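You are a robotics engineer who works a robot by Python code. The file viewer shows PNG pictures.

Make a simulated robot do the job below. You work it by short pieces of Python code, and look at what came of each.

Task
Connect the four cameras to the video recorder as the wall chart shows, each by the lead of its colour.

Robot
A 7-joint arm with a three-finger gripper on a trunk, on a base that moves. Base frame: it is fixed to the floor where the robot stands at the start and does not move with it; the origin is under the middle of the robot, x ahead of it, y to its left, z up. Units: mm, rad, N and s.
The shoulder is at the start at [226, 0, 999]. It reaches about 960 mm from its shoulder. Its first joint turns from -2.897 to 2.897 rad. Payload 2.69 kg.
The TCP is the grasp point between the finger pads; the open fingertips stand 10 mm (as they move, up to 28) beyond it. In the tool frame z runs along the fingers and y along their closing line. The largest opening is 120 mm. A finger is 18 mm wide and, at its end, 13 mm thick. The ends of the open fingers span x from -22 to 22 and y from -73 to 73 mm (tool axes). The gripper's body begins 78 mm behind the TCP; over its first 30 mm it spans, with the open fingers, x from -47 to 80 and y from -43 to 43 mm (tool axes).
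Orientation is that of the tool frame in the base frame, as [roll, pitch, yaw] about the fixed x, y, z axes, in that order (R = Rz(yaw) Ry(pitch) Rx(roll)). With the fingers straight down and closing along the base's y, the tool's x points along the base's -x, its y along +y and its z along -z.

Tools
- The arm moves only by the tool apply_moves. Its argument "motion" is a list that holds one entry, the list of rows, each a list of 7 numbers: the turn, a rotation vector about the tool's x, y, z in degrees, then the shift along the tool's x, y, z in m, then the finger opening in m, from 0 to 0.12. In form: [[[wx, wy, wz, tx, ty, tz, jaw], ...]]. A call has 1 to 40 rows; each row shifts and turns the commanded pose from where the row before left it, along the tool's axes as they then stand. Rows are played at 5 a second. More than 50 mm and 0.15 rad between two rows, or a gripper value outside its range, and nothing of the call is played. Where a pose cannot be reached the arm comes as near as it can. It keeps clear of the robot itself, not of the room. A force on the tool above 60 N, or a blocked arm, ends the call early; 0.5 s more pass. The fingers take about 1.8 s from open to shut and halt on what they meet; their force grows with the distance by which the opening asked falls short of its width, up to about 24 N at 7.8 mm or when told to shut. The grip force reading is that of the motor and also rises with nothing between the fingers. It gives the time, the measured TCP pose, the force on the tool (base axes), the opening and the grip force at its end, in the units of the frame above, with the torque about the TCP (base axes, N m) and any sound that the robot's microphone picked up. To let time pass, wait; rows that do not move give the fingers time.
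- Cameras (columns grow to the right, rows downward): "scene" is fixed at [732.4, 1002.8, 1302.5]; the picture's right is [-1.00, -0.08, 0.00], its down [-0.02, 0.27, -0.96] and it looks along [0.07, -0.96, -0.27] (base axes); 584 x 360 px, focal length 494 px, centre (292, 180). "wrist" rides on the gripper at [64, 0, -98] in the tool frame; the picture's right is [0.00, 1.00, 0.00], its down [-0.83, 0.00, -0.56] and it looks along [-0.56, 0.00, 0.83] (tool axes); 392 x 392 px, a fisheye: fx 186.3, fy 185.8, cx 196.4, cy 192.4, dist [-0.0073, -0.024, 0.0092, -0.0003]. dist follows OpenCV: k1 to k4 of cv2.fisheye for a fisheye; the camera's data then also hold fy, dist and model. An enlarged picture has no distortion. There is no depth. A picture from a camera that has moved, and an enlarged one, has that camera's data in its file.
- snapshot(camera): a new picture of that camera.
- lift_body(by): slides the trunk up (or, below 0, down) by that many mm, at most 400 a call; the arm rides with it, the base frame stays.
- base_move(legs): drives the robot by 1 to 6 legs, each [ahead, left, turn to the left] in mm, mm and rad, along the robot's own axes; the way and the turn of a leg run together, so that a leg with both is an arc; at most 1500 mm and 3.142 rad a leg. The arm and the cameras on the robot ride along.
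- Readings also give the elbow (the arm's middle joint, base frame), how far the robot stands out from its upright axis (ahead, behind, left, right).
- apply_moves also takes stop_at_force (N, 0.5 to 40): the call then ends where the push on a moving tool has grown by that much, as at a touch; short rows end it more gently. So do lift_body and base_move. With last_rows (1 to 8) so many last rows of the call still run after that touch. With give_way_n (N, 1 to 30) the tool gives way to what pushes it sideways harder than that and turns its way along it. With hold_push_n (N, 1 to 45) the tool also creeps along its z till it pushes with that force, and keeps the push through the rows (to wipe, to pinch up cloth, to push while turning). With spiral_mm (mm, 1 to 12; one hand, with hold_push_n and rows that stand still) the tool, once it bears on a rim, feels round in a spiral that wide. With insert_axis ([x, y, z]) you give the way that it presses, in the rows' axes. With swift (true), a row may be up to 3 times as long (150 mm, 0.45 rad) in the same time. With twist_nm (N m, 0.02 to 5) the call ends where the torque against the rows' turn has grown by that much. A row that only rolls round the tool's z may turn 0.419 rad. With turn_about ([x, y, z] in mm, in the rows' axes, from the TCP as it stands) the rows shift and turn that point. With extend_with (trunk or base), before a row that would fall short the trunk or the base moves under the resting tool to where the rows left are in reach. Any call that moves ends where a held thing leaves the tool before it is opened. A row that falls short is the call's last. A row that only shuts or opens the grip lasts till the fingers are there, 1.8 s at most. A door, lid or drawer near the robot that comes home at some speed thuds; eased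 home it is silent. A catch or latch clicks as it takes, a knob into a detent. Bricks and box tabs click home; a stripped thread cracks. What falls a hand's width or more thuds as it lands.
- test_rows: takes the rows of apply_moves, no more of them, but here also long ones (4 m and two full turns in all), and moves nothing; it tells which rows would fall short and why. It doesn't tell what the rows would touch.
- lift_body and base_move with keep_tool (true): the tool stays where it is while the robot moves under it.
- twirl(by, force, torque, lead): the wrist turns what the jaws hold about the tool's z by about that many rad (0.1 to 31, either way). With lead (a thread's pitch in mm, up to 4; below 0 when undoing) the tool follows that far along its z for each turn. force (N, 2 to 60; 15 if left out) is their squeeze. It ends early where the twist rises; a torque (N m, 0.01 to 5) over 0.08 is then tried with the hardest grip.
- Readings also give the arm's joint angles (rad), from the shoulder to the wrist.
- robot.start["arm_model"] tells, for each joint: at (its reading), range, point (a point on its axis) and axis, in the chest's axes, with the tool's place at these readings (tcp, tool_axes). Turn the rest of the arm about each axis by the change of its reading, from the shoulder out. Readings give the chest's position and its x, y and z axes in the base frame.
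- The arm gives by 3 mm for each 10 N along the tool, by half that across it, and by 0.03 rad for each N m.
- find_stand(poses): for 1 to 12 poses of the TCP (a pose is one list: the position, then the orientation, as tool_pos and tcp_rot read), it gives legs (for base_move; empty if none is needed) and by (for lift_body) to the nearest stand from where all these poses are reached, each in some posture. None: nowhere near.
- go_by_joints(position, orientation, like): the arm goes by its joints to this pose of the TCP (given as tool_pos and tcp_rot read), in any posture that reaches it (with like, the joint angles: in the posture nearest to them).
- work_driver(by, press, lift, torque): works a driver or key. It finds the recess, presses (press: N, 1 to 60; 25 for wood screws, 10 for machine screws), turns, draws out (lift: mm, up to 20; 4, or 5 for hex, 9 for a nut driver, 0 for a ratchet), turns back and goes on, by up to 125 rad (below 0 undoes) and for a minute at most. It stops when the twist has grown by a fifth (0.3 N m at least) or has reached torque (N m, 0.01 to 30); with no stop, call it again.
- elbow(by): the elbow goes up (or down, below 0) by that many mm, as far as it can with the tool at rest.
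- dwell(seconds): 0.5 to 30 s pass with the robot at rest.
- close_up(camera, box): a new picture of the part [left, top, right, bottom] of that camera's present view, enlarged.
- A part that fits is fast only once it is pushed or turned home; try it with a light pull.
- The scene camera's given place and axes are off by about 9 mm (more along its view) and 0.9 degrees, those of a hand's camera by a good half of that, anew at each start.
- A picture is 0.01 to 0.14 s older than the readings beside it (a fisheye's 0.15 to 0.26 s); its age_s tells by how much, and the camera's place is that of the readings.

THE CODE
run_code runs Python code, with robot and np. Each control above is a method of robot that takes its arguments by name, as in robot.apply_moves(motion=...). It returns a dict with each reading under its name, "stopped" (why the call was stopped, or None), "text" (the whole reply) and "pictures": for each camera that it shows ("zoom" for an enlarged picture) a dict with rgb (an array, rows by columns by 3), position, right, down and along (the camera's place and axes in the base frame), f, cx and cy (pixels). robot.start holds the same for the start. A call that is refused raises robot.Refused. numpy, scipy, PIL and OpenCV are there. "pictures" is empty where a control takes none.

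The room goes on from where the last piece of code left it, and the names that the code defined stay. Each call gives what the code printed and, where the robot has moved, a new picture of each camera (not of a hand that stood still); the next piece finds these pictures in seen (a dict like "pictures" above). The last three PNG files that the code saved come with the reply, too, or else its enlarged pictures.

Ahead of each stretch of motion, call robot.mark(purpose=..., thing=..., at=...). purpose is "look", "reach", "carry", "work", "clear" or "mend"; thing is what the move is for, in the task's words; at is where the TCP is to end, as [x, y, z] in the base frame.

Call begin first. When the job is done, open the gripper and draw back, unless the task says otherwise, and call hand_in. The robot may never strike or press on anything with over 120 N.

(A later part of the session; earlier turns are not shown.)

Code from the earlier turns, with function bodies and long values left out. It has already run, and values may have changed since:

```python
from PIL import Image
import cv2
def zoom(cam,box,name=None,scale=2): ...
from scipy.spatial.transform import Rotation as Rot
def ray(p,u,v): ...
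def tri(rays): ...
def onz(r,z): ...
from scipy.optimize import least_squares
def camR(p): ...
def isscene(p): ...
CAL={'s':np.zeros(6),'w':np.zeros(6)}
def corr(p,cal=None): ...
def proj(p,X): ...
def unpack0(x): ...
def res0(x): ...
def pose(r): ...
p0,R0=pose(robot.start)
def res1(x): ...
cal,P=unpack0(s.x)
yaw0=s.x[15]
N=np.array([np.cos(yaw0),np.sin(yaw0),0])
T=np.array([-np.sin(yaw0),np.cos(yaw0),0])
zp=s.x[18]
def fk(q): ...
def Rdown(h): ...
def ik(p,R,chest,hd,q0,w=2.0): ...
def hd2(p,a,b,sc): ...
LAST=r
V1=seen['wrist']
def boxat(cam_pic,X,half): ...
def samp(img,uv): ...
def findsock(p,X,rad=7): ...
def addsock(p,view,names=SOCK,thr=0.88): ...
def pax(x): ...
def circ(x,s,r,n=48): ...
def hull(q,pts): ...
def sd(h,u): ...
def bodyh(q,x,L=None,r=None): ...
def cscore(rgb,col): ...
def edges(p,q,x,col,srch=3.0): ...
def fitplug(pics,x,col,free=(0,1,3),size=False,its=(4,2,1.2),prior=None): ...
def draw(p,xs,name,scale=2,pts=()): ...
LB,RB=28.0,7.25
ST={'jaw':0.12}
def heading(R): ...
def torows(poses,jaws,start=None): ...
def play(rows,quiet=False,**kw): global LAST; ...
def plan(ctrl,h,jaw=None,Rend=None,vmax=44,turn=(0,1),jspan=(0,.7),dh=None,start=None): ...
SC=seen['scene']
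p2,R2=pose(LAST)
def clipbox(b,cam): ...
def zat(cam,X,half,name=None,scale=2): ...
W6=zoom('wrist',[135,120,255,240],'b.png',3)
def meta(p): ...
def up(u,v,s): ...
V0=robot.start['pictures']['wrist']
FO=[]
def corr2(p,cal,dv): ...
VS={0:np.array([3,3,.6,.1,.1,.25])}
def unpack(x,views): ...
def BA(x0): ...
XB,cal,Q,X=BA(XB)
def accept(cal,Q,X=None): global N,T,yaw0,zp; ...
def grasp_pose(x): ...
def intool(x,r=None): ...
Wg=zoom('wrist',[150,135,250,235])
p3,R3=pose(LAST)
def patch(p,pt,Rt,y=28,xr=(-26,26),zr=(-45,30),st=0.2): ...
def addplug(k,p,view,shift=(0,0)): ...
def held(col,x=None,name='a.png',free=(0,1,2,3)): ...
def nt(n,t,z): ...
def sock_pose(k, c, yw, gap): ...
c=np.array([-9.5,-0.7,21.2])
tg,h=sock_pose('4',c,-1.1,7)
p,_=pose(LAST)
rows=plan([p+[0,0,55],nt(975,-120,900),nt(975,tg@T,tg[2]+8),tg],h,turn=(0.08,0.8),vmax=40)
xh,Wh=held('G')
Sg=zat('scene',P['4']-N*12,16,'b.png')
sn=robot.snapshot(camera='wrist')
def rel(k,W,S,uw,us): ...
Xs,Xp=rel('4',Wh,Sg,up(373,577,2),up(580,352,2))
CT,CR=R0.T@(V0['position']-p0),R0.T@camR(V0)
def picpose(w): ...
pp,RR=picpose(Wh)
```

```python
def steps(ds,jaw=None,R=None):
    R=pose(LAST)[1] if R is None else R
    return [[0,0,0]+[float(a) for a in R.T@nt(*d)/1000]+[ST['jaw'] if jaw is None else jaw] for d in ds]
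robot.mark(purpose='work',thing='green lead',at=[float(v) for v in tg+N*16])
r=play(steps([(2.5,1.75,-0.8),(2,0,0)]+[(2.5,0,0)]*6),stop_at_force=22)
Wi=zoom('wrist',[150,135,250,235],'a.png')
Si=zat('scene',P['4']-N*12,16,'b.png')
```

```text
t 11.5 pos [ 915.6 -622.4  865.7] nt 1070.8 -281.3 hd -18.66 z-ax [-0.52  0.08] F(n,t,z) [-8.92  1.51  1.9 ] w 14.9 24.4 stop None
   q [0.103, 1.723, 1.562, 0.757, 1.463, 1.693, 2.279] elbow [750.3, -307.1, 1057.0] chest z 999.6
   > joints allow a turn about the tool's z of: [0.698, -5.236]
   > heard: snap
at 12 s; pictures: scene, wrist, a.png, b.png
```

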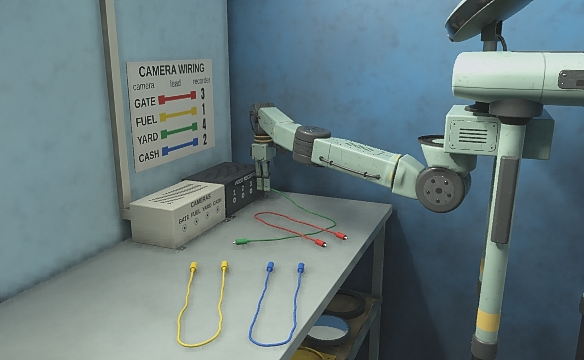

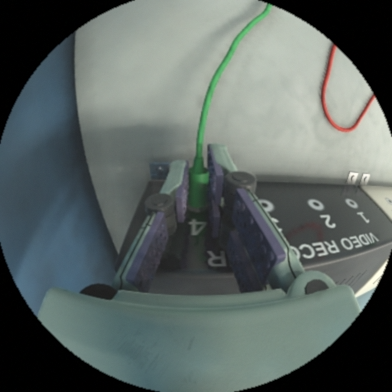

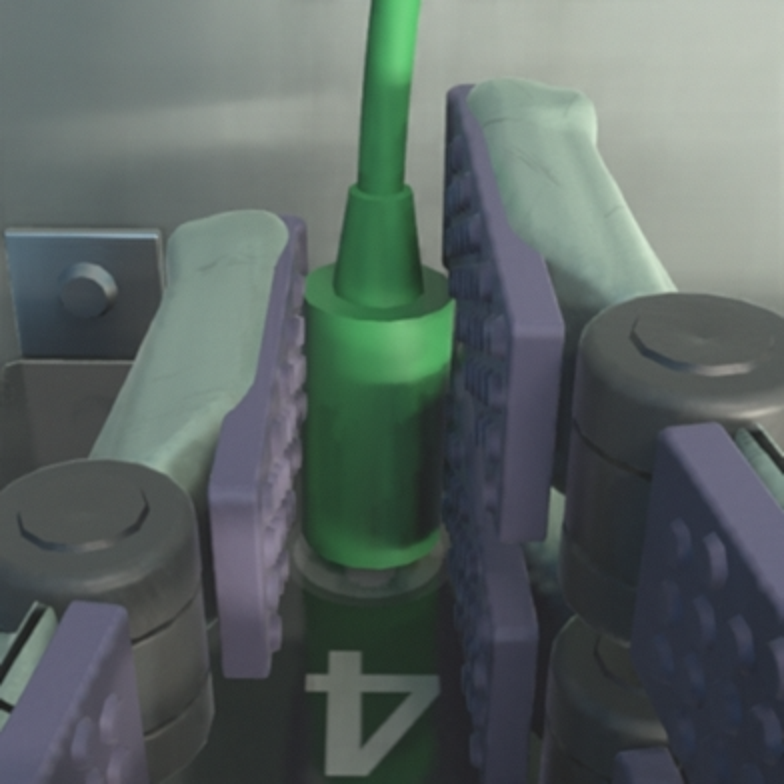

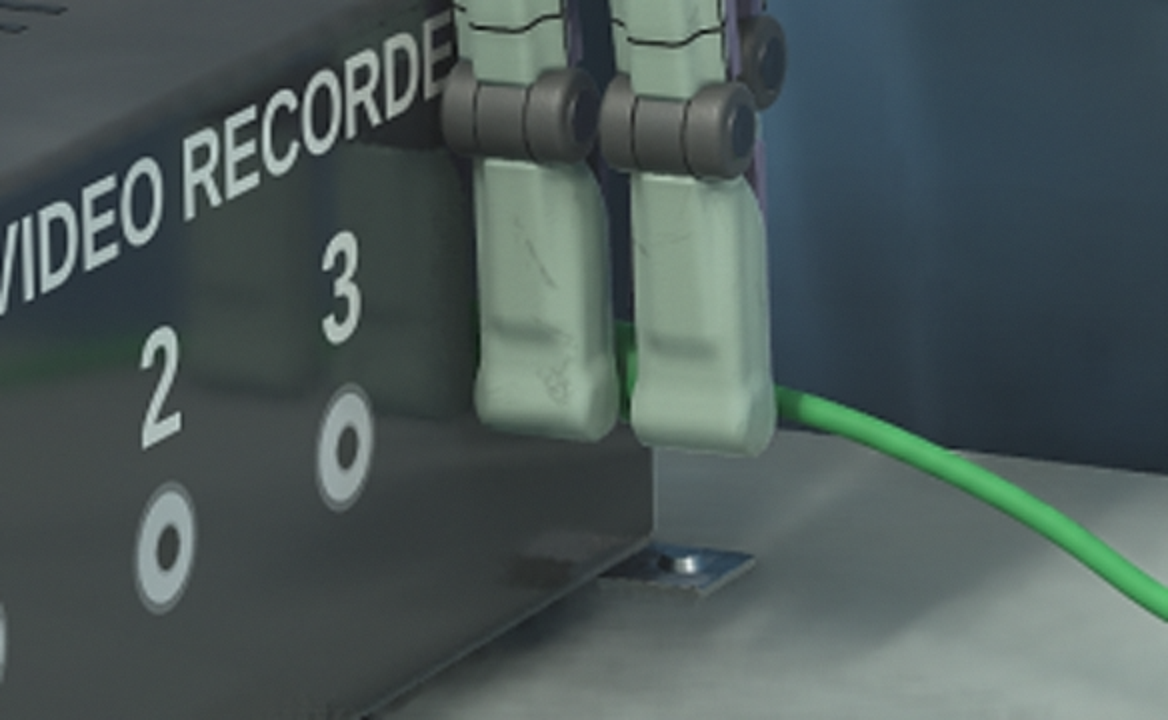

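```python
cw=corr(Wi)
a=onz(ray(cw,*up(372,600,2)),844+9);b=onz(ray(cw,*up(374,565,2)),844+7.12);print(a@N,b@N,P['4']@N)
cw0=corr(Wh)
def onn(r,n): o,d=r;return o+d*(n-o@N)/(d@N)
for uv in ((386,698),(386,592),(305,645),(386,641),(386,660),(386,621),(357,640),(417,640)):
    X=onn(ray(cw0,*up(*uv,2)),P['4']@N);print(uv,X@T,X[2])
for w,uv in ((cw0,(365,745)),(cw,(345,651))):
    X=onz(ray(w,*up(*uv,2)),844+17.5);print((X-w['position'])@N,w['position']@N,w['position'][2])
print(onz(ray(cw0,*up(373,577,2)),844)@N,onz(ray(cw0,*up(375,566,2)),844+7.12)@N)
z=zoom('wrist',[180,190,220,230],'a.png')
```

```text
1098.3041920240182 1095.155079428904 1092.796552396146
(386, 698) -281.53816132719214 855.521408629038
(386, 592) -281.3856635069713 837.3063067328246
(305, 645) -290.73936258543256 847.0011692176103
(386, 641) -281.4598187032031 846.1637740299841
(386, 660) -281.48682163838555 849.3891395803537
(386, 621) -281.4303658336882 842.645776077145
(357, 640) -284.79543073699466 846.0448255259065
(417, 640) -277.88908706147834 845.933267055227
106.33944334042673 987.5780406028309 966.0486936814375
90.2794860063965 1007.638002104479 965.2745355233392
1085.1640043176017 1077.9810952628447
at 12 s; pictures: a.png
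```

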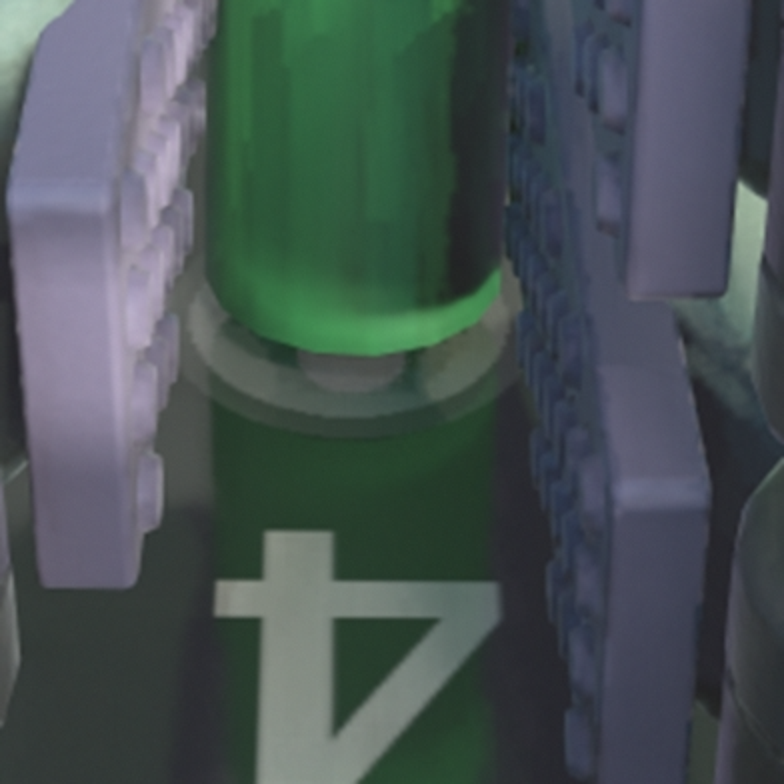

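```python
r=play(steps([(-1.8,0,0.3),(-1.7,0,0),(0,0,0),(0,0,0)]));print(r['wrist_torque'])
Wi=zoom('wrist',[150,135,250,235],'a.png')
Si=zat('scene',P['4']-N*12,16,'b.png')
```

```text
t 12.4 pos [ 915.7 -622.3  865.4] nt 1070.8 -281.2 hd -18.66 z-ax [-0.17 -0.16] F(n,t,z) [ 0.93 -2.32 -1.1 ] w 14.9 23.6 stop None
   q [0.089, 1.724, 1.56, 0.787, 1.464, 1.684, 2.267] elbow [752.8, -301.2, 1055.6] chest z 999.4
   > mean force: [-0.72, -2.34, -1.03]
   > joints allow a turn about the tool's z of: [0.698, -5.236]
[-0.06, 0.03, -0.05]
at 12 s; pictures: scene, wrist, a.png, b.png
```

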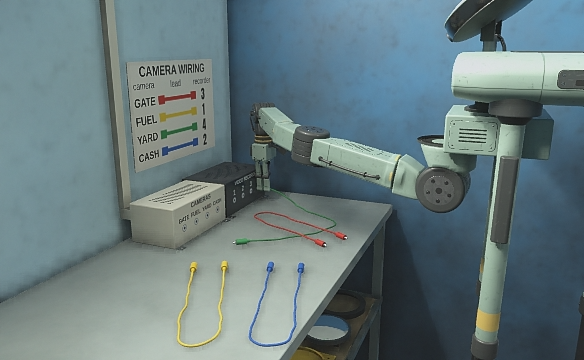

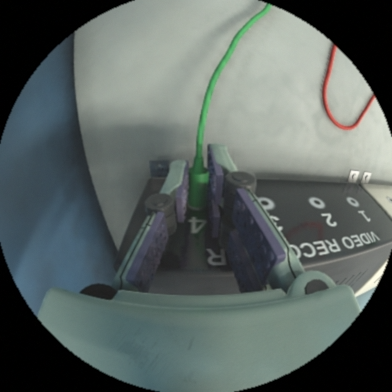

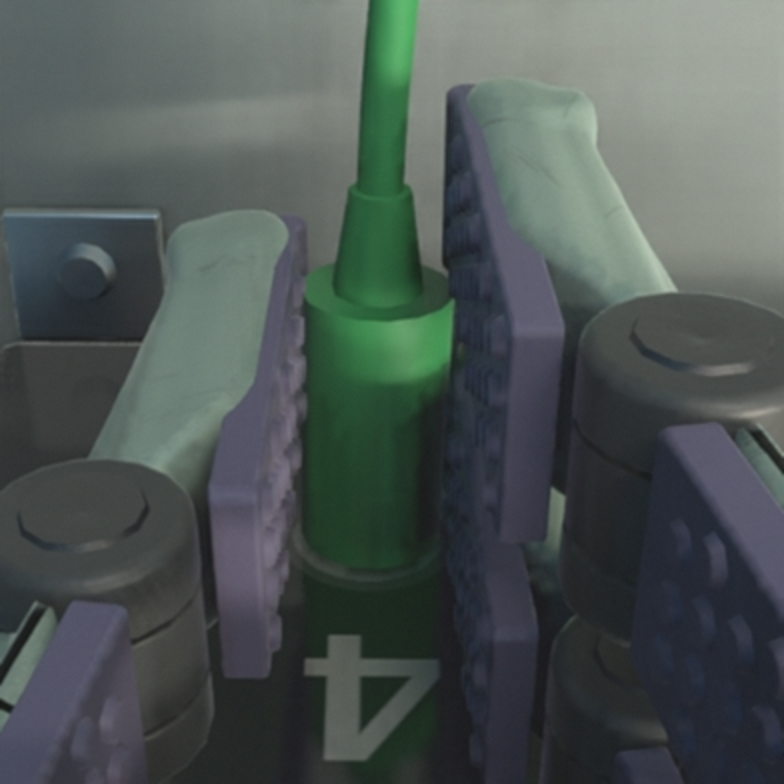

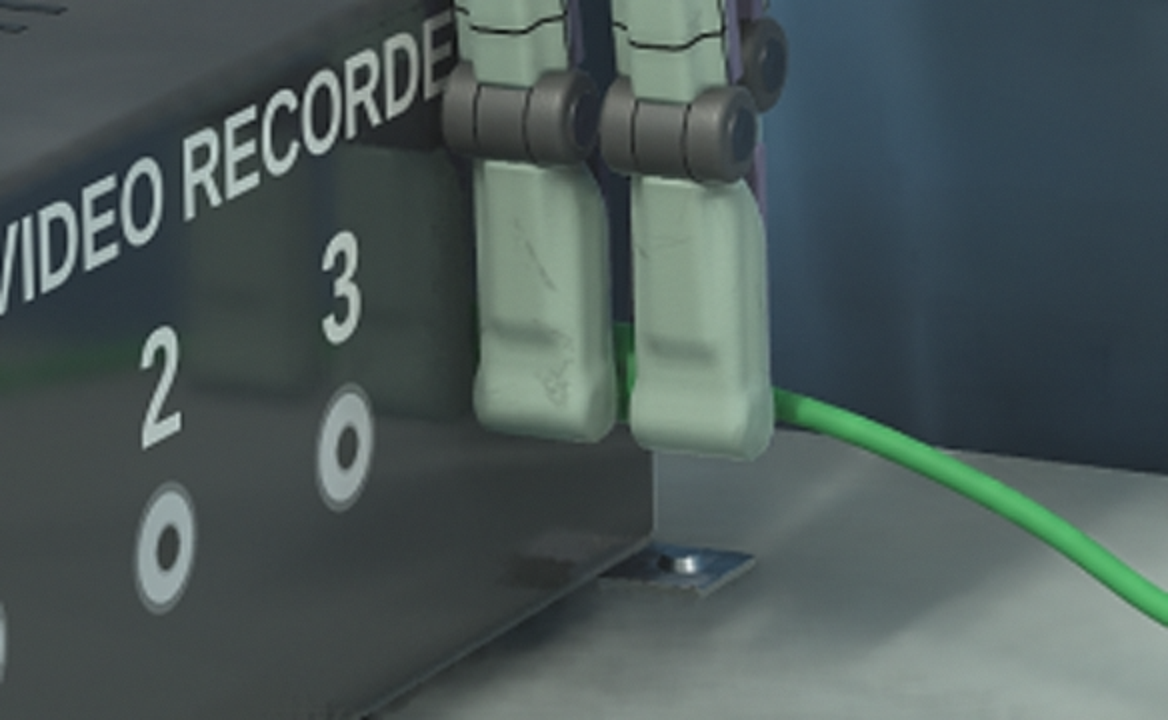

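```python
r=play(steps([(-1.5,-0.4,0),(0,0,0),(0,0,0)]));F=np.array(r['mean force']);print(F@N,F@T,F[2])
Wi=zoom('wrist',[150,135,250,235],'a.png')
```

```text
t 13.1 pos [ 915.6 -622.3  865.4] nt 1070.7 -281.2 hd -18.66 z-ax [-0.17 -0.16] F(n,t,z) [ 3.91 -2.96 -1.4 ] w 14.9 24.0 stop None
   q [0.087, 1.724, 1.56, 0.791, 1.464, 1.684, 2.264] elbow [752.8, -301.2, 1055.6] chest z 999.4
   > mean force: [2.14, -4.34, -1.34]
   > joints allow a turn about the tool's z of: [0.698, -5.236]
3.465163629974285 -3.377549558112128 -1.34
at 13 s; pictures: scene, wrist, a.png
```

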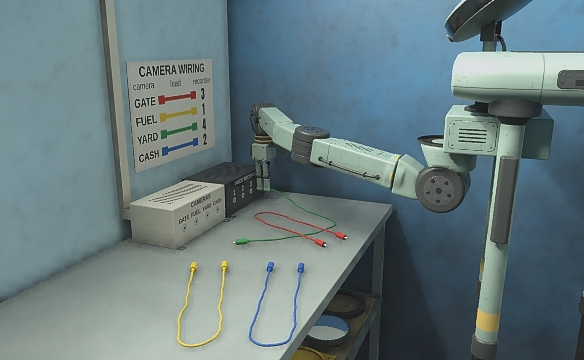

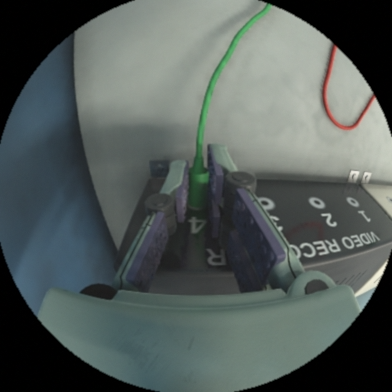

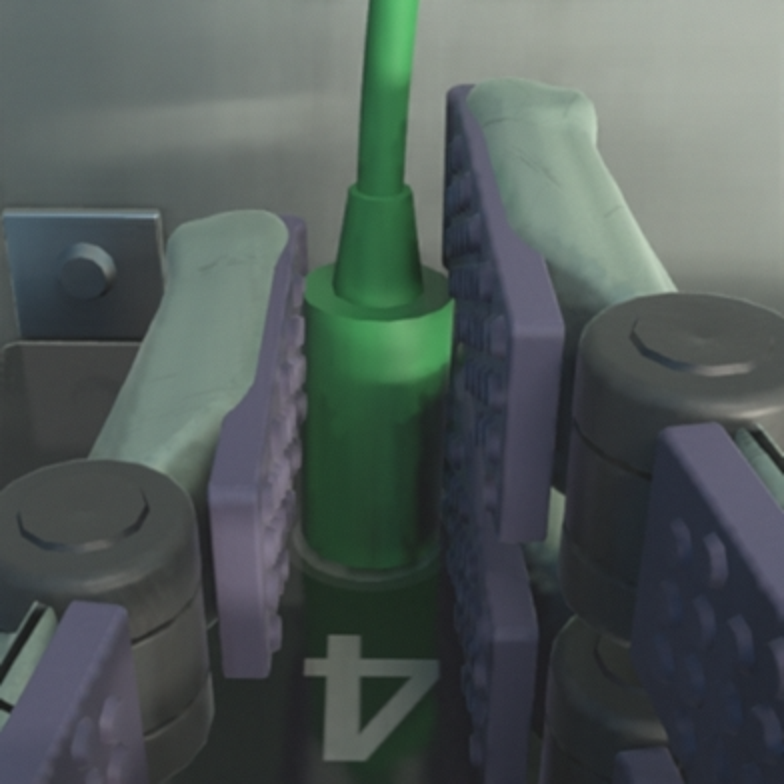

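```python
def zat(cam,X,half,name=None,scale=2):
    pic=SC if cam=='scene' else robot.snapshot(camera='wrist')['pictures']['wrist']
    return zoom(cam,[float(round(v)) for v in clipbox(boxat(pic,X,half),cam)],name,scale)
pn,Rn=pose(LAST)
print(Rn.T@(Wi['position']-pn),Rn.T@camR(Wi),CR)
CT=np.array([64,0,-98.]);al=np.arctan2(0.556,0.831)
CR=np.array([[0,1,0],[-np.cos(al),0,-np.sin(al)],[-np.sin(al),0,np.cos(al)]]).T
FO=[(o[0],picpose(o[0]))+o[2:] for o in FO]
# the tip lip stands 1.3 mm proud of the pad's base
FO=[o[:6]+(o[6]+(2.6 if o[5] else 0),o[7]) for o in FO]
for k in ['2','1','CASH','YARD']: addsock(zat('wrist',P[k],14 if k in '12' else 8),4,[k])
for v in range(1,40): VS[v]=np.array([1,1,1,.15,.15,.15])
VS[2]=np.array([1.2,1.2,2.5,.2,.2,.3]);VS[3]=np.array([1,1,1.5,.15,.15,.15])
XB,cal,Q,X=BA(XB);accept(cal,Q,X);print(Q)
def locate(k,u,v,hd,name='a.png'):
    X=onz(ray(corr(SC),u,v),zp);s=zat('scene',X,24)
    best=None
    for dh in (-15,0,15):
        x,i=fitplug([s],np.r_[X,np.radians(hd+dh),0],k[0],its=(5,3,2,1.2,1))
        if best is None or i['med']/i['n'][0]<best[1]['med']/best[1]['n'][0]: best=(x,i)
    x,i=best;print(k,x,i,round(x[:3]@N),round(x[:3]@T));draw(s,[x],name);return x
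xg=locate('G2',241.5,241.7,20)
```

```text
[ 64.04  -0.7  -99.27] [[ 0.   -0.83 -0.56]
 [ 1.    0.    0.  ]
 [ 0.   -0.56  0.83]] [[ 0.   -0.83 -0.56]
 [ 1.    0.    0.  ]
 [ 0.   -0.56  0.83]]
4 2 0.98 [0.56 3.09] | 
4 1 0.99 [0.23 3.04] | 
4 CASH 0.98 [-1.07  3.19] | 
Traceback (most recent call last):
  File "code25", line 12, in <module>
    for k in ['2','1','CASH','YARD']: addsock(zat('wrist',P[k],14 if k in '12' else 8),4,[k])
                                              ~~~^^^^^^^^^^^^^^^^^^^^^^^^^^^^^^^^^^^^^
  File "code25", line 4, in zat
    return zoom(cam,[float(round(v)) for v in clipbox(boxat(pic,X,half),cam)],name,scale)
  File "code2", line 4, in zoom
    p=robot.close_up(camera=cam,box=box)['pictures']['zoom']
      ~~~~~~~~~~~~~~^^^^^^^^^^^^^^^^^^^^
Refused: 395.0 is not a number from 0 to 392
at 13 s; pictures: 087_zoom.png, 089_zoom.png, 091_zoom.png
```

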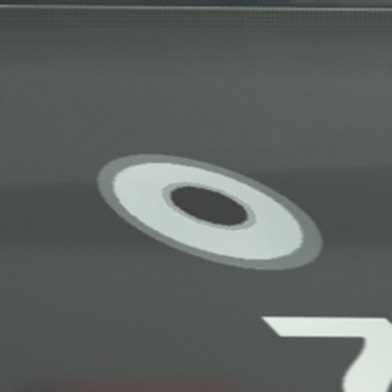

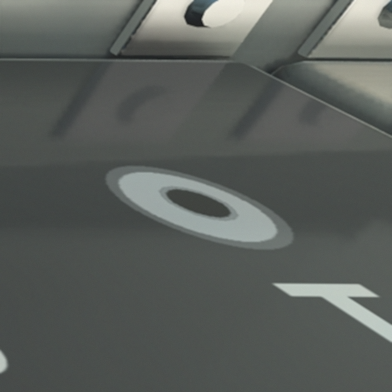

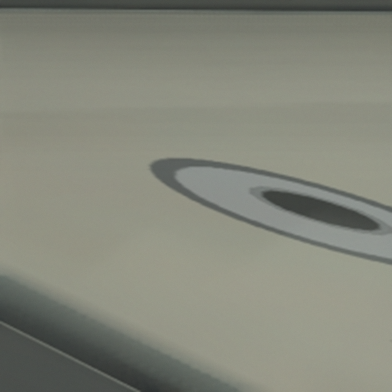

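```python
for v in range(1,40): VS[v]=np.array([1,1,1,.15,.15,.15])
VS[2]=np.array([1.2,1.2,2.5,.2,.2,.3]);VS[3]=np.array([1,1,1.5,.15,.15,.15])
XB,cal,Q,X=BA(XB);accept(cal,Q,X);print(Q)
def locate(k,u,v,hd,name='a.png'):
    X=onz(ray(corr(SC),u,v),zp);s=zat('scene',X,24)
    best=None
    for dh in (-15,0,15):
        x,i=fitplug([s],np.r_[X,np.radians(hd+dh),0],k[0],its=(5,3,2,1.2,1))
        if best is None or i['med']/i['n'][0]<best[1]['med']/best[1]['n'][0]: best=(x,i)
    x,i=best;print(k,x,i,round(x[:3]@N),round(x[:3]@T));draw(s,[x],name);return x
xg=locate('G2',241.5,241.7,20)
fg=XB[44:49]
for p,(pt,Rt),uv,xx,sg,top,w,sig in FO[:12]:
    o,d=ray(corr(p),*uv);o=Rt.T@(o-pt);d=Rt.T@d;z=(fg[0] if w<100 else fg[3])-top*fg[1]
    print(xx,sg,top,w,o+d*(z-o[2])/d[2])
print('cam',o)
def intool(x,w):
    p,R=picpose(w);a=R.T@pax(x)
    return R.T@(x[:3]-p),np.degrees([np.arctan2(a[1],-a[0]),-np.arcsin(a[2])])
pp,RR=picpose(Wh)
for z in (19,21,23):
    x,i=fitplug([Wh],np.r_[pp+RR@[-9,-.5,z],heading(RR)-.02,0],'G',size=True,its=(2,1));print(intool(x,Wh),i)
```

```text
cost 58.85415182234752 {'s': array([10.34, -4.37, 14.32,  0.85,  0.82,  0.24]), 'w': array([-0.82, -0.26,  0.81,  0.28, -0.29,  0.3 ])} 
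 [1082.08 -218.02  844.51  -19.16   55.66   45.78    0.08  807.54] fg [27.87 45.92  0.47  9.81  0.29] 
sig [4.01 1.44 3.38 0.04 0.16 0.06 0.27 0.48 0.95 0.11 0.11 0.14 1.09 1.04 1.2  0.17 0.14 0.19 0.19 1.22] 
 {0: array([ 0.67, -2.33, -0.39,  0.03,  0.02,  0.12]), 1: array([-0.14, -0.66, -0.15, -0.08,  0.01, -0.01]), 2: array([-0.54,  1.23,  1.89, -0.15,  0.21, -0.32]), 3: array([-0.9 , -0.53,  1.37,  0.12, -0.  , -0.05]), 4: array([ 0.21,  1.66, -0.58, -0.04,  0.04, -0.02])}
sock [0.07 0.05 0.04 0.04 0.   0.03 0.04 0.04 0.   0.03 0.02 0.03 0.32 0.23 0.18 0.14 0.09 0.07 0.14 0.15 0.18 0.01 0.   0.01 0.05 0.11 0.05 0.01 0.08
 0.12 0.04 0.23 0.01 0.14 0.07 0.02]
plug [0.05 0.06 0.12 0.17 0.05 0.08 0.09 0.16 0.07 0.19 0.04 0.29 0.08 0.28 0.07 0.16 0.27 0.11 0.25 0.1  0.32 0.32 0.1  0.07 0.22 0.29 0.31]
fing [0.2 1.  0.7 0.4 2.5 0.8 0.9 0.8 0.4 0.8 1.  0.5 0.5 0.2 0.4 0.4 0.4 2.5 0.3 1.4 0.6 1.3] [1.68 1.22]
{'GATE': array([1082.08, -218.02,  844.51]), 'FUEL': array([1063.81, -270.59,  844.51]), 'YARD': array([1045.54, -323.17,  844.51]), 'CASH': array([1027.27, -375.74,  844.51]), '1': array([ 994.05, -471.58,  844.51]), '2': array([ 975.78, -524.15,  844.51]), '3': array([ 957.51, -576.72,  844.51]), '4': array([ 939.24, -629.29,  844.51])}
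G2 [ 933.59 -223.63  807.54    0.37    0.  ] {'n': [62], 'med': 0.16, 'sz': [28.0, 7.12], 'deg': array([21.32,  0.  ])} 955 95
9 -1 1 36.800000000000004 [  8.76 -18.83 -18.05]
-9 -1 1 36.800000000000004 [ -8.42 -19.15 -18.05]
9 -1 0 34.2 [  9.06 -17.46  27.87]
-9 -1 0 34.2 [ -8.92 -17.47  27.87]
22 1 1 36.800000000000004 [ 20.81  19.19 -18.05]
4 1 1 36.800000000000004 [  4.54  19.05 -18.05]
22 1 0 34.2 [21.94 17.23 27.87]
4 1 0 34.2 [ 4.03 17.3  27.87]
-4 1 1 36.800000000000004 [ -4.47  18.95 -18.05]
-22 1 1 36.800000000000004 [-21.29  18.96 -18.05]
-4 1 0 34.2 [-3.82 17.24 27.87]
-22 1 0 34.2 [-21.78  17.33  27.87]
cam [ 63.76  -0.82 -97.18]
(array([-8.28, -0.11, 19.  ]), array([-1.17, -0.11])) {'n': [53], 'med': 0.06, 'sz': array([28.14,  6.95]), 'deg': array([-19.37,   0.  ])}
(array([-9.52, -0.09, 21.  ]), array([-1.22, -0.11])) {'n': [53], 'med': 0.07, 'sz': array([28.62,  7.07]), 'deg': array([-19.41,   0.  ])}
(array([-10.78,  -0.09,  23.  ]), array([-1.21, -0.11])) {'n': [54], 'med': 0.06, 'sz': array([29.09,  7.18]), 'deg': array([-19.4,   0. ])}
at 13 s; pictures: a.png
```

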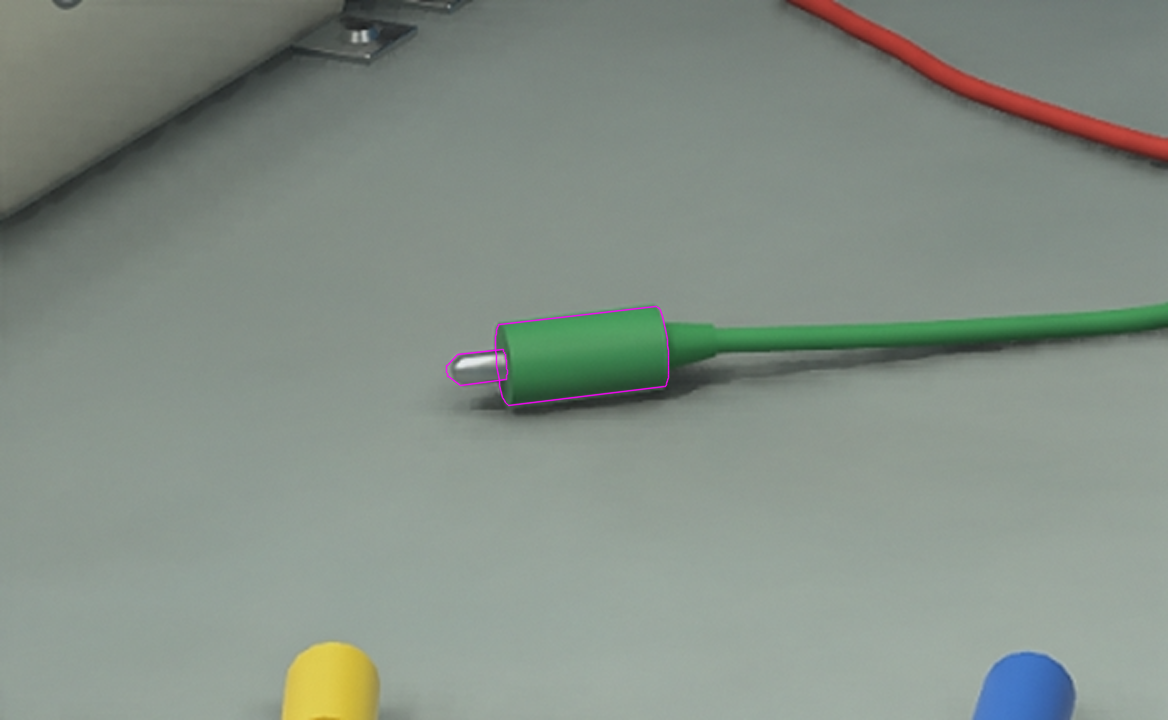

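```python
GT=np.array([-9.2,-0.1,21.5])
def still(n,jaw): return [[0,0,0,0,0,0,jaw] for _ in range(n)]
def fl(v): return [float(a) for a in v]
def release(thing):
    p,R=pose(LAST);robot.mark(purpose='clear',thing=thing,at=fl(p))
    return play(still(1,0.032),quiet=True)
def goto_plug(x,thing,via=(),dh=None,turn=(0.15,0.85),go=True):
    p,R=pose(LAST);g,_=grasp_pose(x)
    rows=plan([p-N*8+[0,0,55]]+list(via)+[g+[0,0,75],g+[0,0,5]],x[3],turn=turn,dh=dh)+still(2,ST['jaw'])
    t=robot.test_rows(motion=[rows])['text'];print(len(rows),t,g)
    if 'every row is in reach' not in t or not go: return None
    robot.mark(purpose='reach',thing=thing,at=fl(g))
    return play(rows)
def look_plug(x,col):
    w=zoom('wrist',[146,125,256,235])
    pw,Rw=picpose(w);pr,Rr=pose(LAST)
    x=x.copy();x[2]=zp+(pw[2]-pr[2])/2
    x2,i=fitplug([w],x,col,its=(5,3,2,1.2,1));c,a=intool(x2,w);print('plug',x2,i['n'],i['med'],'in tool',c,a,'pic-read',pw-pr)
    x3,i=fitplug([w],x2,col,size=True,its=(1.2,1));print('   size',i['sz'])
    draw(w,[x2],'a.png',2);return c,a[0]
release('green lead')
r=goto_plug(xg,'green lead',via=[nt(990,-130,925)])
cg,ag=look_plug(xg,'G')
```

```text
t 14.3 pos [ 915.7 -622.3  865.4] nt 1069.2 -287.2 hd -18.66 z-ax [-0.21 -0.27] F(n,t,z) [-0.25  0.12  1.2 ] w 32.5 0.1 stop None
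   > mean force: [-0.34, -0.24, -0.01]
   > joints allow a turn about the tool's z of: [0.698, -5.236]
15 every row is in reach [ 924.98 -226.89  829.04]
t 17.4 pos [ 920.6 -225.   835. ] nt 943.4 89.7 hd 21.35 z-ax [0.07 0.13] F(n,t,z) [-0.73  0.28 -0.1 ] w 32.5 0.1 stop None
   q [-1.042, 1.693, 1.485, 1.831, 1.431, 1.623, 1.651] elbow [732.4, 82.5, 1045.1] chest z 999.5
   > mean force: [0.06, -0.2, -0.06]
   > joints allow a turn about the tool's z of: [1.222, -4.712]
plug [ 935.52 -223.5   808.47    0.37    0.  ] [68] 0.07 in tool [-12.95  -3.06  28.39] [-0.18 -0.04] pic-read [ 1.74 -0.44  1.85]
   size [28.26  7.2 ]
at 17 s; pictures: scene, wrist, a.png
```

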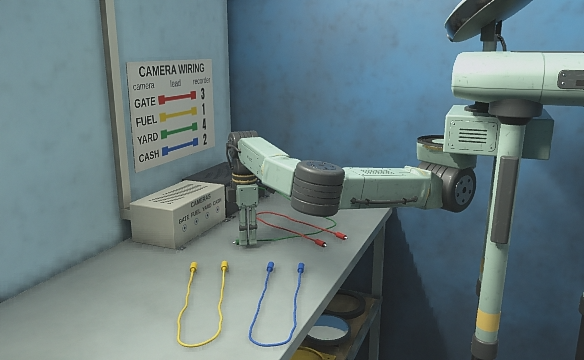

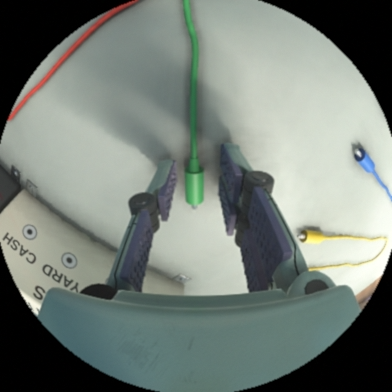

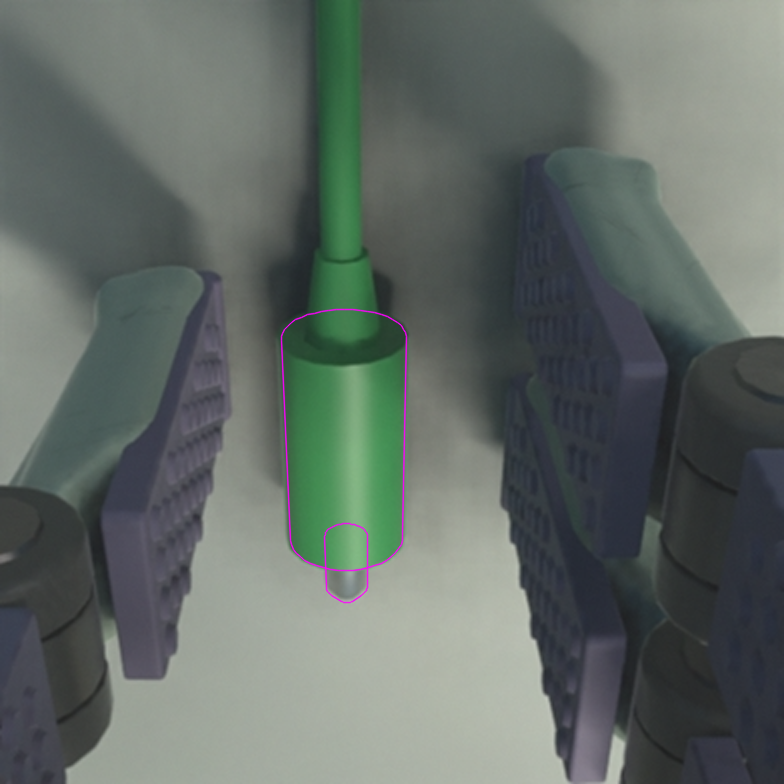

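```python
def grab(c,a):
    d=(c-GT)/1000
    return play([[0,0,float(-a)]+fl(d)+[0.026],[0,0,0,0,0,0,0.0]],quiet=True)
def held(col,z=21.5,name='a.png'):
    w=zoom('wrist',[150,135,250,235]);p,R=picpose(w)
    x=np.r_[p+R@[GT[0],GT[1],z],heading(R),np.arcsin(-R[2,0])]
    x,i=fitplug([w],x,col,its=(3,2,1.2,1));c,a=intool(x,w)
    print('held',c,a,i['n'],i['med'],'size',fitplug([w],x,col,size=True,its=(1.2,1))[1]['sz'])
    if name: Image.fromarray(cv2.resize(w['rgb'],None,fx=2,fy=2,interpolation=cv2.INTER_CUBIC)).save(name)
    return c,a[0],w,x
def carry(k,c,a,thing,via,turn=(0.1,0.8),dh=None,lift=50,vmax=40):
    tg,h=sock_pose(k,c,a,8);p,_=pose(LAST)
    rows=plan([p+[0,0,lift]]+list(via(tg))+[tg],h,turn=turn,vmax=vmax,dh=dh)+still(2,0.0)
    t=robot.test_rows(motion=[rows])['text'];print(len(rows),t,tg)
    assert 'every row is in reach' in t
    robot.mark(purpose='carry',thing=thing,at=fl(tg));return play(rows)
def look_sock(k,col):
    global Wh,Sg
    c,a,Wh,x=held(col);Sg=zat('scene',P[k]-N*12,16,'b.png')
    pin=x[:3]+pax(x)*(LB/2+6.8)
    uv,sc,off=findsock(Wh,P[k]);d=P[k]+T*off[0]+[0,0,off[1]]-pin
    print('pin px',proj(corr(Wh),pin)*2+.5,'sock',sc,off,'d',np.array([d@N,d@T,d[2]]),'yaw err',np.degrees(x[3]-yaw0))
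grab(np.array([-12.6,-3.05,27.8]),ag)
c,a,_,_=held('G',name=None)
assert 13<LAST['gripper_width']<17
carry('YARD',c,a,'green lead',lambda tg:[tg-N*55+[0,0,6]],lift=42)
look_sock('YARD','G')
```

```text
t 18.3 pos [ 926.  -228.1  827.6] nt 949.6 88.5 hd 21.35 z-ax [-0.03  0.08] F(n,t,z) [ 0.33 -0.94 -1.  ] w 14.9 23.6 stop None
   > joints allow a turn about the tool's z of: [1.222, -4.712]
held [-9.83 -0.27 21.5 ] [-1.51  0.  ] [60] 0.08 size [43.69  7.14]
10 every row is in reach [1006.97 -309.75  866.01]
t 20.4 pos [1007.1 -309.1  866. ] nt 1052.8 38.6 hd -17.45 z-ax [-0.03  0.1 ] F(n,t,z) [ 0.01 -0.63  0.  ] w 14.9 23.6 stop None
   q [-0.703, 1.712, 1.477, 1.374, 1.45, 1.693, 2.443] elbow [781.9, -26.5, 1056.7] chest z 999.4
   > mean force: [0.24, -0.32, -0.09]
   > joints allow a turn about the tool's z of: [0.524, -5.585]
held [-9.94 -0.11 21.5 ] [-1.27  0.  ] [56] 0.07 size [28.26  7.15]
pin px [[372.19 573.93]] sock 0.9870015382766724 [-0.79  3.55] d [ 9.67 -1.48  2.76] yaw err 0.5919360972821097
at 20 s; pictures: scene, wrist, a.png, b.png
```

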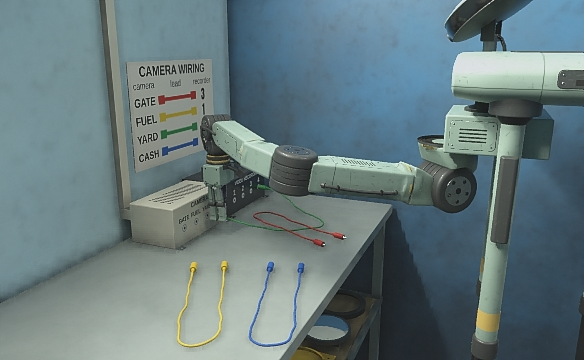

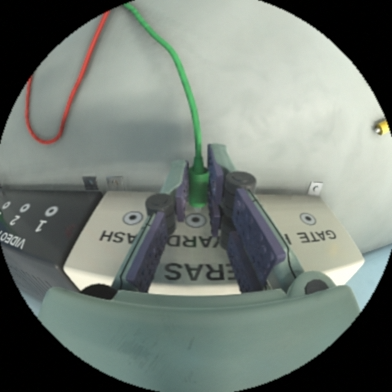

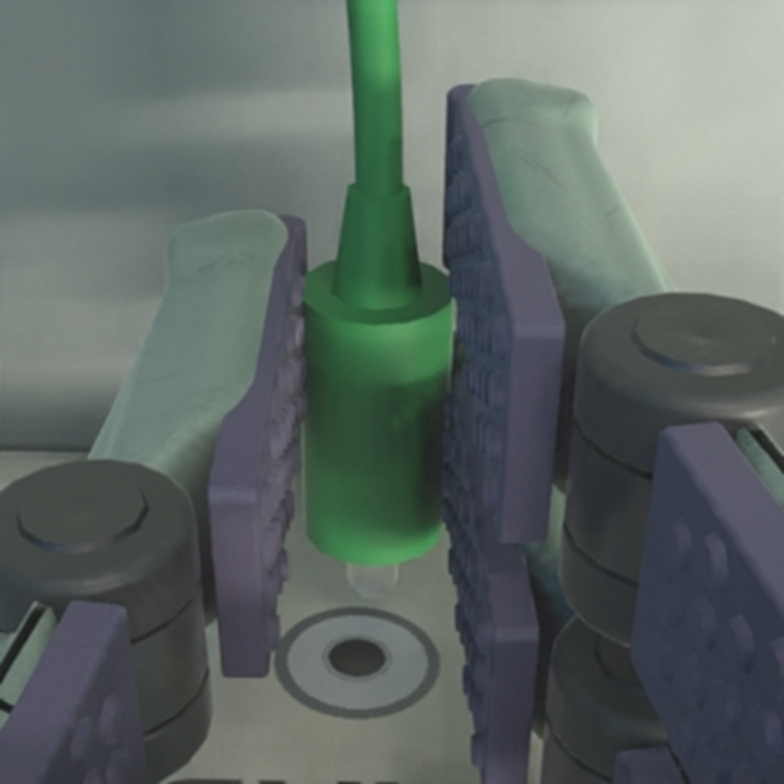

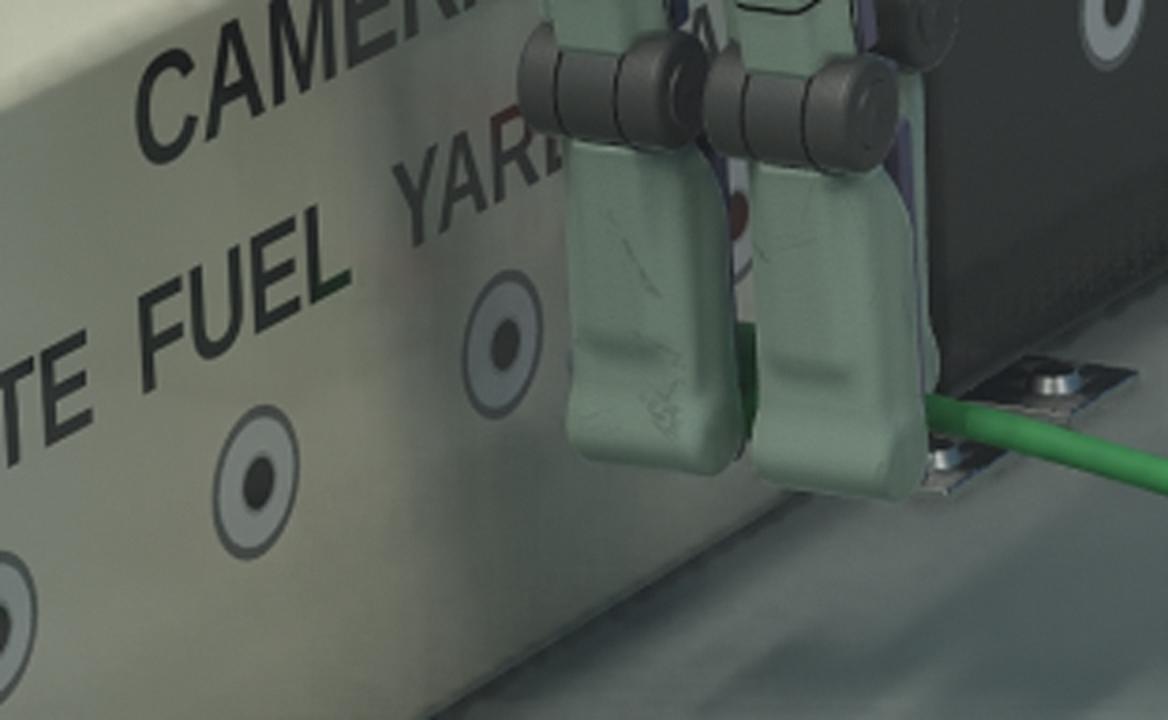

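```python
def resect(names):
    ob=[]
    for k in names:
        try: w=zat('wrist',P[k],20)
        except Exception as e: continue
        uv,sc,off=findsock(w,P[k]);print('  ',k,round(sc,3),off,end='')
        if sc>0.95: ob.append((k,w,uv))
    def f(d): return np.concatenate([(proj(corr2(w,CAL,d),P[k])[0]-uv)/w['f']*((P[k]-w['position'])@w['along'])/0.15 for k,w,uv in ob]+[d/[2,2,2,.15,.15,.15]])
    s=least_squares(f,np.zeros(6));print('\n  resect',s.x,s.fun[:-6]*.15);return s.x
def pin_off(k,x,w,d):
    pin=x[:3]+pax(x)*(LB/2+6.8);o=corr(w)['position']
    pin=Rot.from_rotvec(np.radians(d[3:])).apply(pin-o)+o+d[:3];e=P[k]-pin
    print('pin->hole',np.array([e@N,e@T,e[2]]));return pin
c,a,Wh,xh=held('G',name=None)
d=resect(['GATE','YARD','CASH','1']);pin=pin_off('YARD',xh,Wh,d)
Xs,Xp=rel('YARD',Wh,Sg,up(372,574,2),up(585,363,2))
pw,Rw=picpose(Wh)
draw(Sg,[],'a.png',2,[pin,P['YARD']]+[pw+d[:3]+Rw@[x,7.45+11,27] for x in (-22,-4,4,22)])
```

```text
held [-9.94 -0.1  21.5 ] [-1.21  0.  ] [56] 0.08 size [28.19  7.14]
   GATE 0.988 [-3.54  3.87]   YARD 0.978 [-0.71  3.67]   CASH 0.985 [0.62 3.65]   1 0.99 [2.81 3.4 ]
  resect [-2.17  1.38 -0.74 -0.01  0.04  0.06] [ 0.01 -0.01 -0.    0.01 -0.   -0.03  0.    0.03]
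pin->hole [12.25 -1.36  0.01]
sock [1046.68 -324.61  844.61] [1.1771332037955462, 1.1771332037956466] pin [1035.58 -319.36  844.33] [1.4303586891037405, 1.4303586891036055] d(n,t,z) [12.21 -1.32  0.28]
at 20 s; pictures: a.png
```

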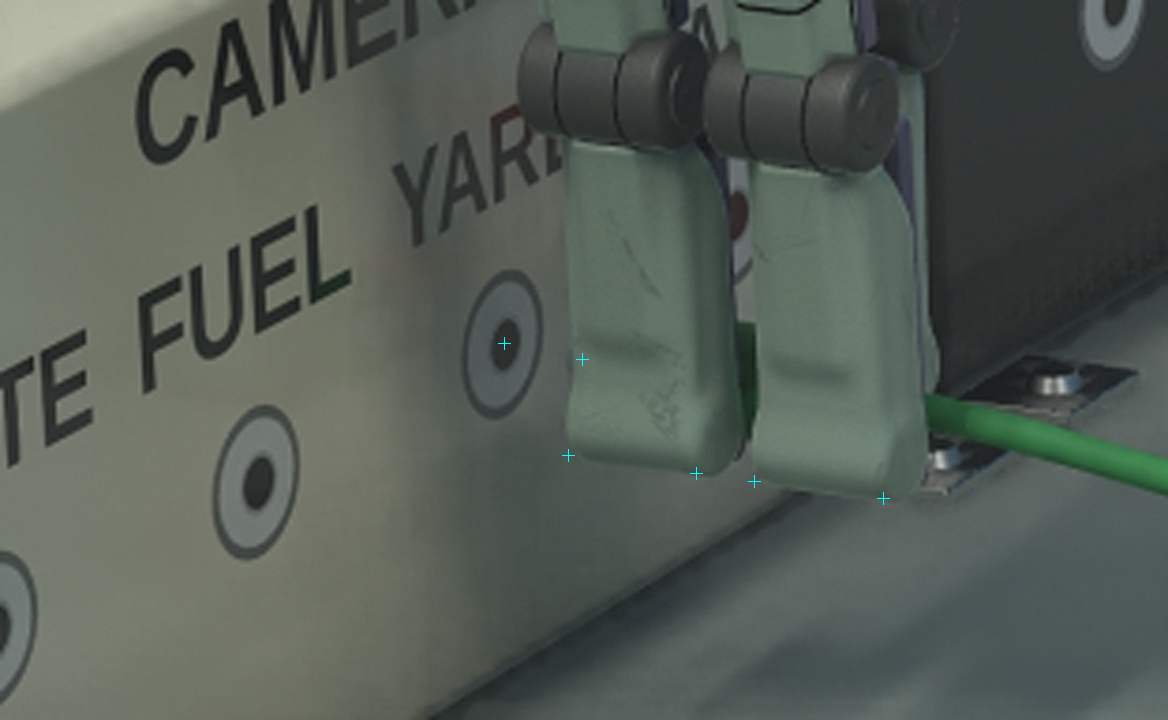

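```python
def insert(e,thing,yawerr=0.0,over=9.3):
    p,R=pose(LAST);tot=e[0]+over
    robot.mark(purpose='work',thing=thing,at=fl(p+nt(e[0]+6.5,e[1],e[2])))
    first=max(1.0,e[0]-7.5);n=int(np.ceil((tot-first)/2.6))
    rows=steps([(first,e[1]+30*np.radians(yawerr),e[2])]+[((tot-first)/n,0,0)]*n+[(0,0,0)]);rows[0][2]=float(yawerr)
    r=play(rows,stop_at_force=22,quiet=True)
    return 'snap' in r['text'] or 'click' in r['text']
def tug():
    F=np.array(LAST['wrist_force']);back=float(np.clip((-F@N+3.3)/2.5,2,6))
    r=play(steps([(-back/2,0,0),(-back/2,0,0),(0,0,0),(0,0,0)]),quiet=True);F=np.array(r['mean force']);print('back',back,'pull',F@N,F@T,F[2])
    return F@N
ok=insert([12.2,-1.35,0.15],'green lead',0.5)
if ok: tug()
Wi=zoom('wrist',[150,135,250,235],'a.png')
```

```text
t 22.4 pos [1023.9 -315.3  866.2] nt 1070.7 38.3 hd -18.02 z-ax [-0.59  0.41] F(n,t,z) [-8.52  1.38 -1.  ] w 14.9 23.9 stop None
   > joints allow a turn about the tool's z of: [0.349, -5.585]
   > heard: snap
t 23.3 pos [1023.7 -315.3  865.7] nt 1070.5 38.2 hd -17.91 z-ax [0.23 0.14] F(n,t,z) [ 3.98  2.87 -0.7 ] w 14.9 23.8 stop None
   > mean force: [4.29, 0.67, -0.7]
   > joints allow a turn about the tool's z of: [0.349, -5.585]
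back 4.729886516590211 pull 3.8323665383722982 2.041069992813653 -0.7
at 23 s; pictures: scene, wrist, a.png
```

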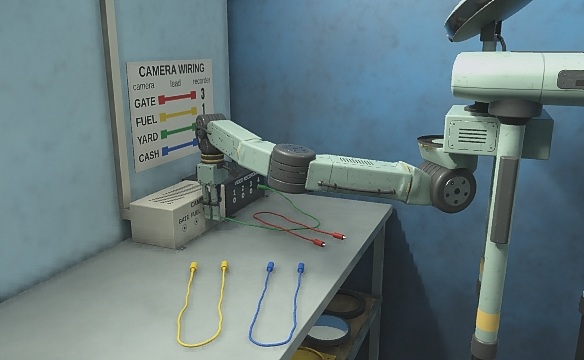

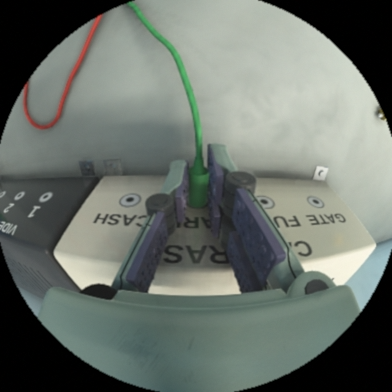

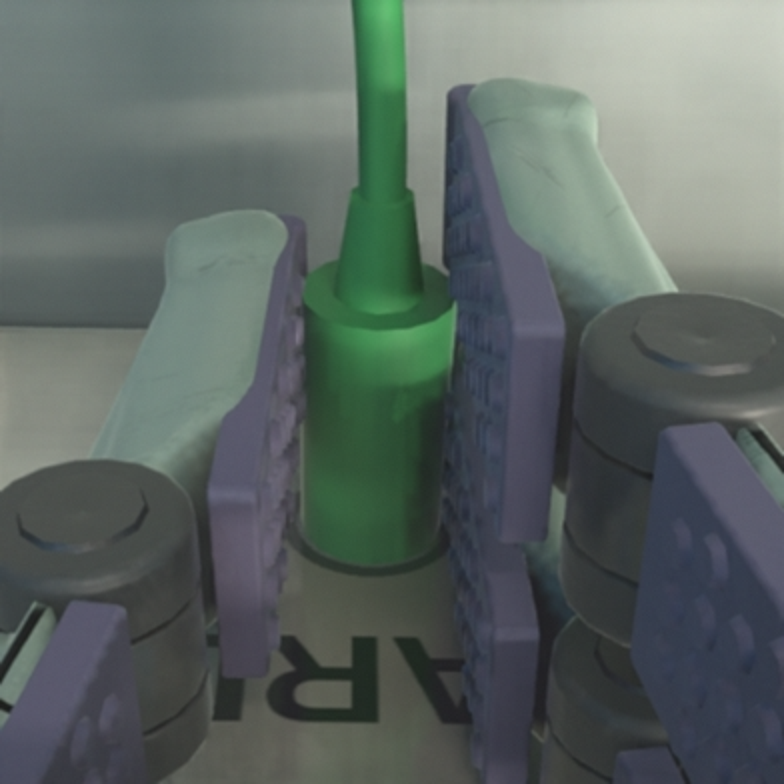

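```python
xr2=locate('R2',318.5,242.7,133,'a.png');xr1=locate('R1',337,236,133,'b.png')
_=zoom('scene',[215,175,365,265],'c.png')
```

```text
R2 [ 728.35 -227.79  807.54    2.39    0.  ] {'n': [62], 'med': 0.05, 'sz': [28.0, 7.12], 'deg': array([136.9,   0. ])} 763 24
R1 [ 675.19 -279.64  807.54    2.53    0.  ] {'n': [62], 'med': 0.04, 'sz': [28.0, 7.12], 'deg': array([144.77,   0.  ])} 730 -43
at 23 s; pictures: a.png, b.png, c.png
```

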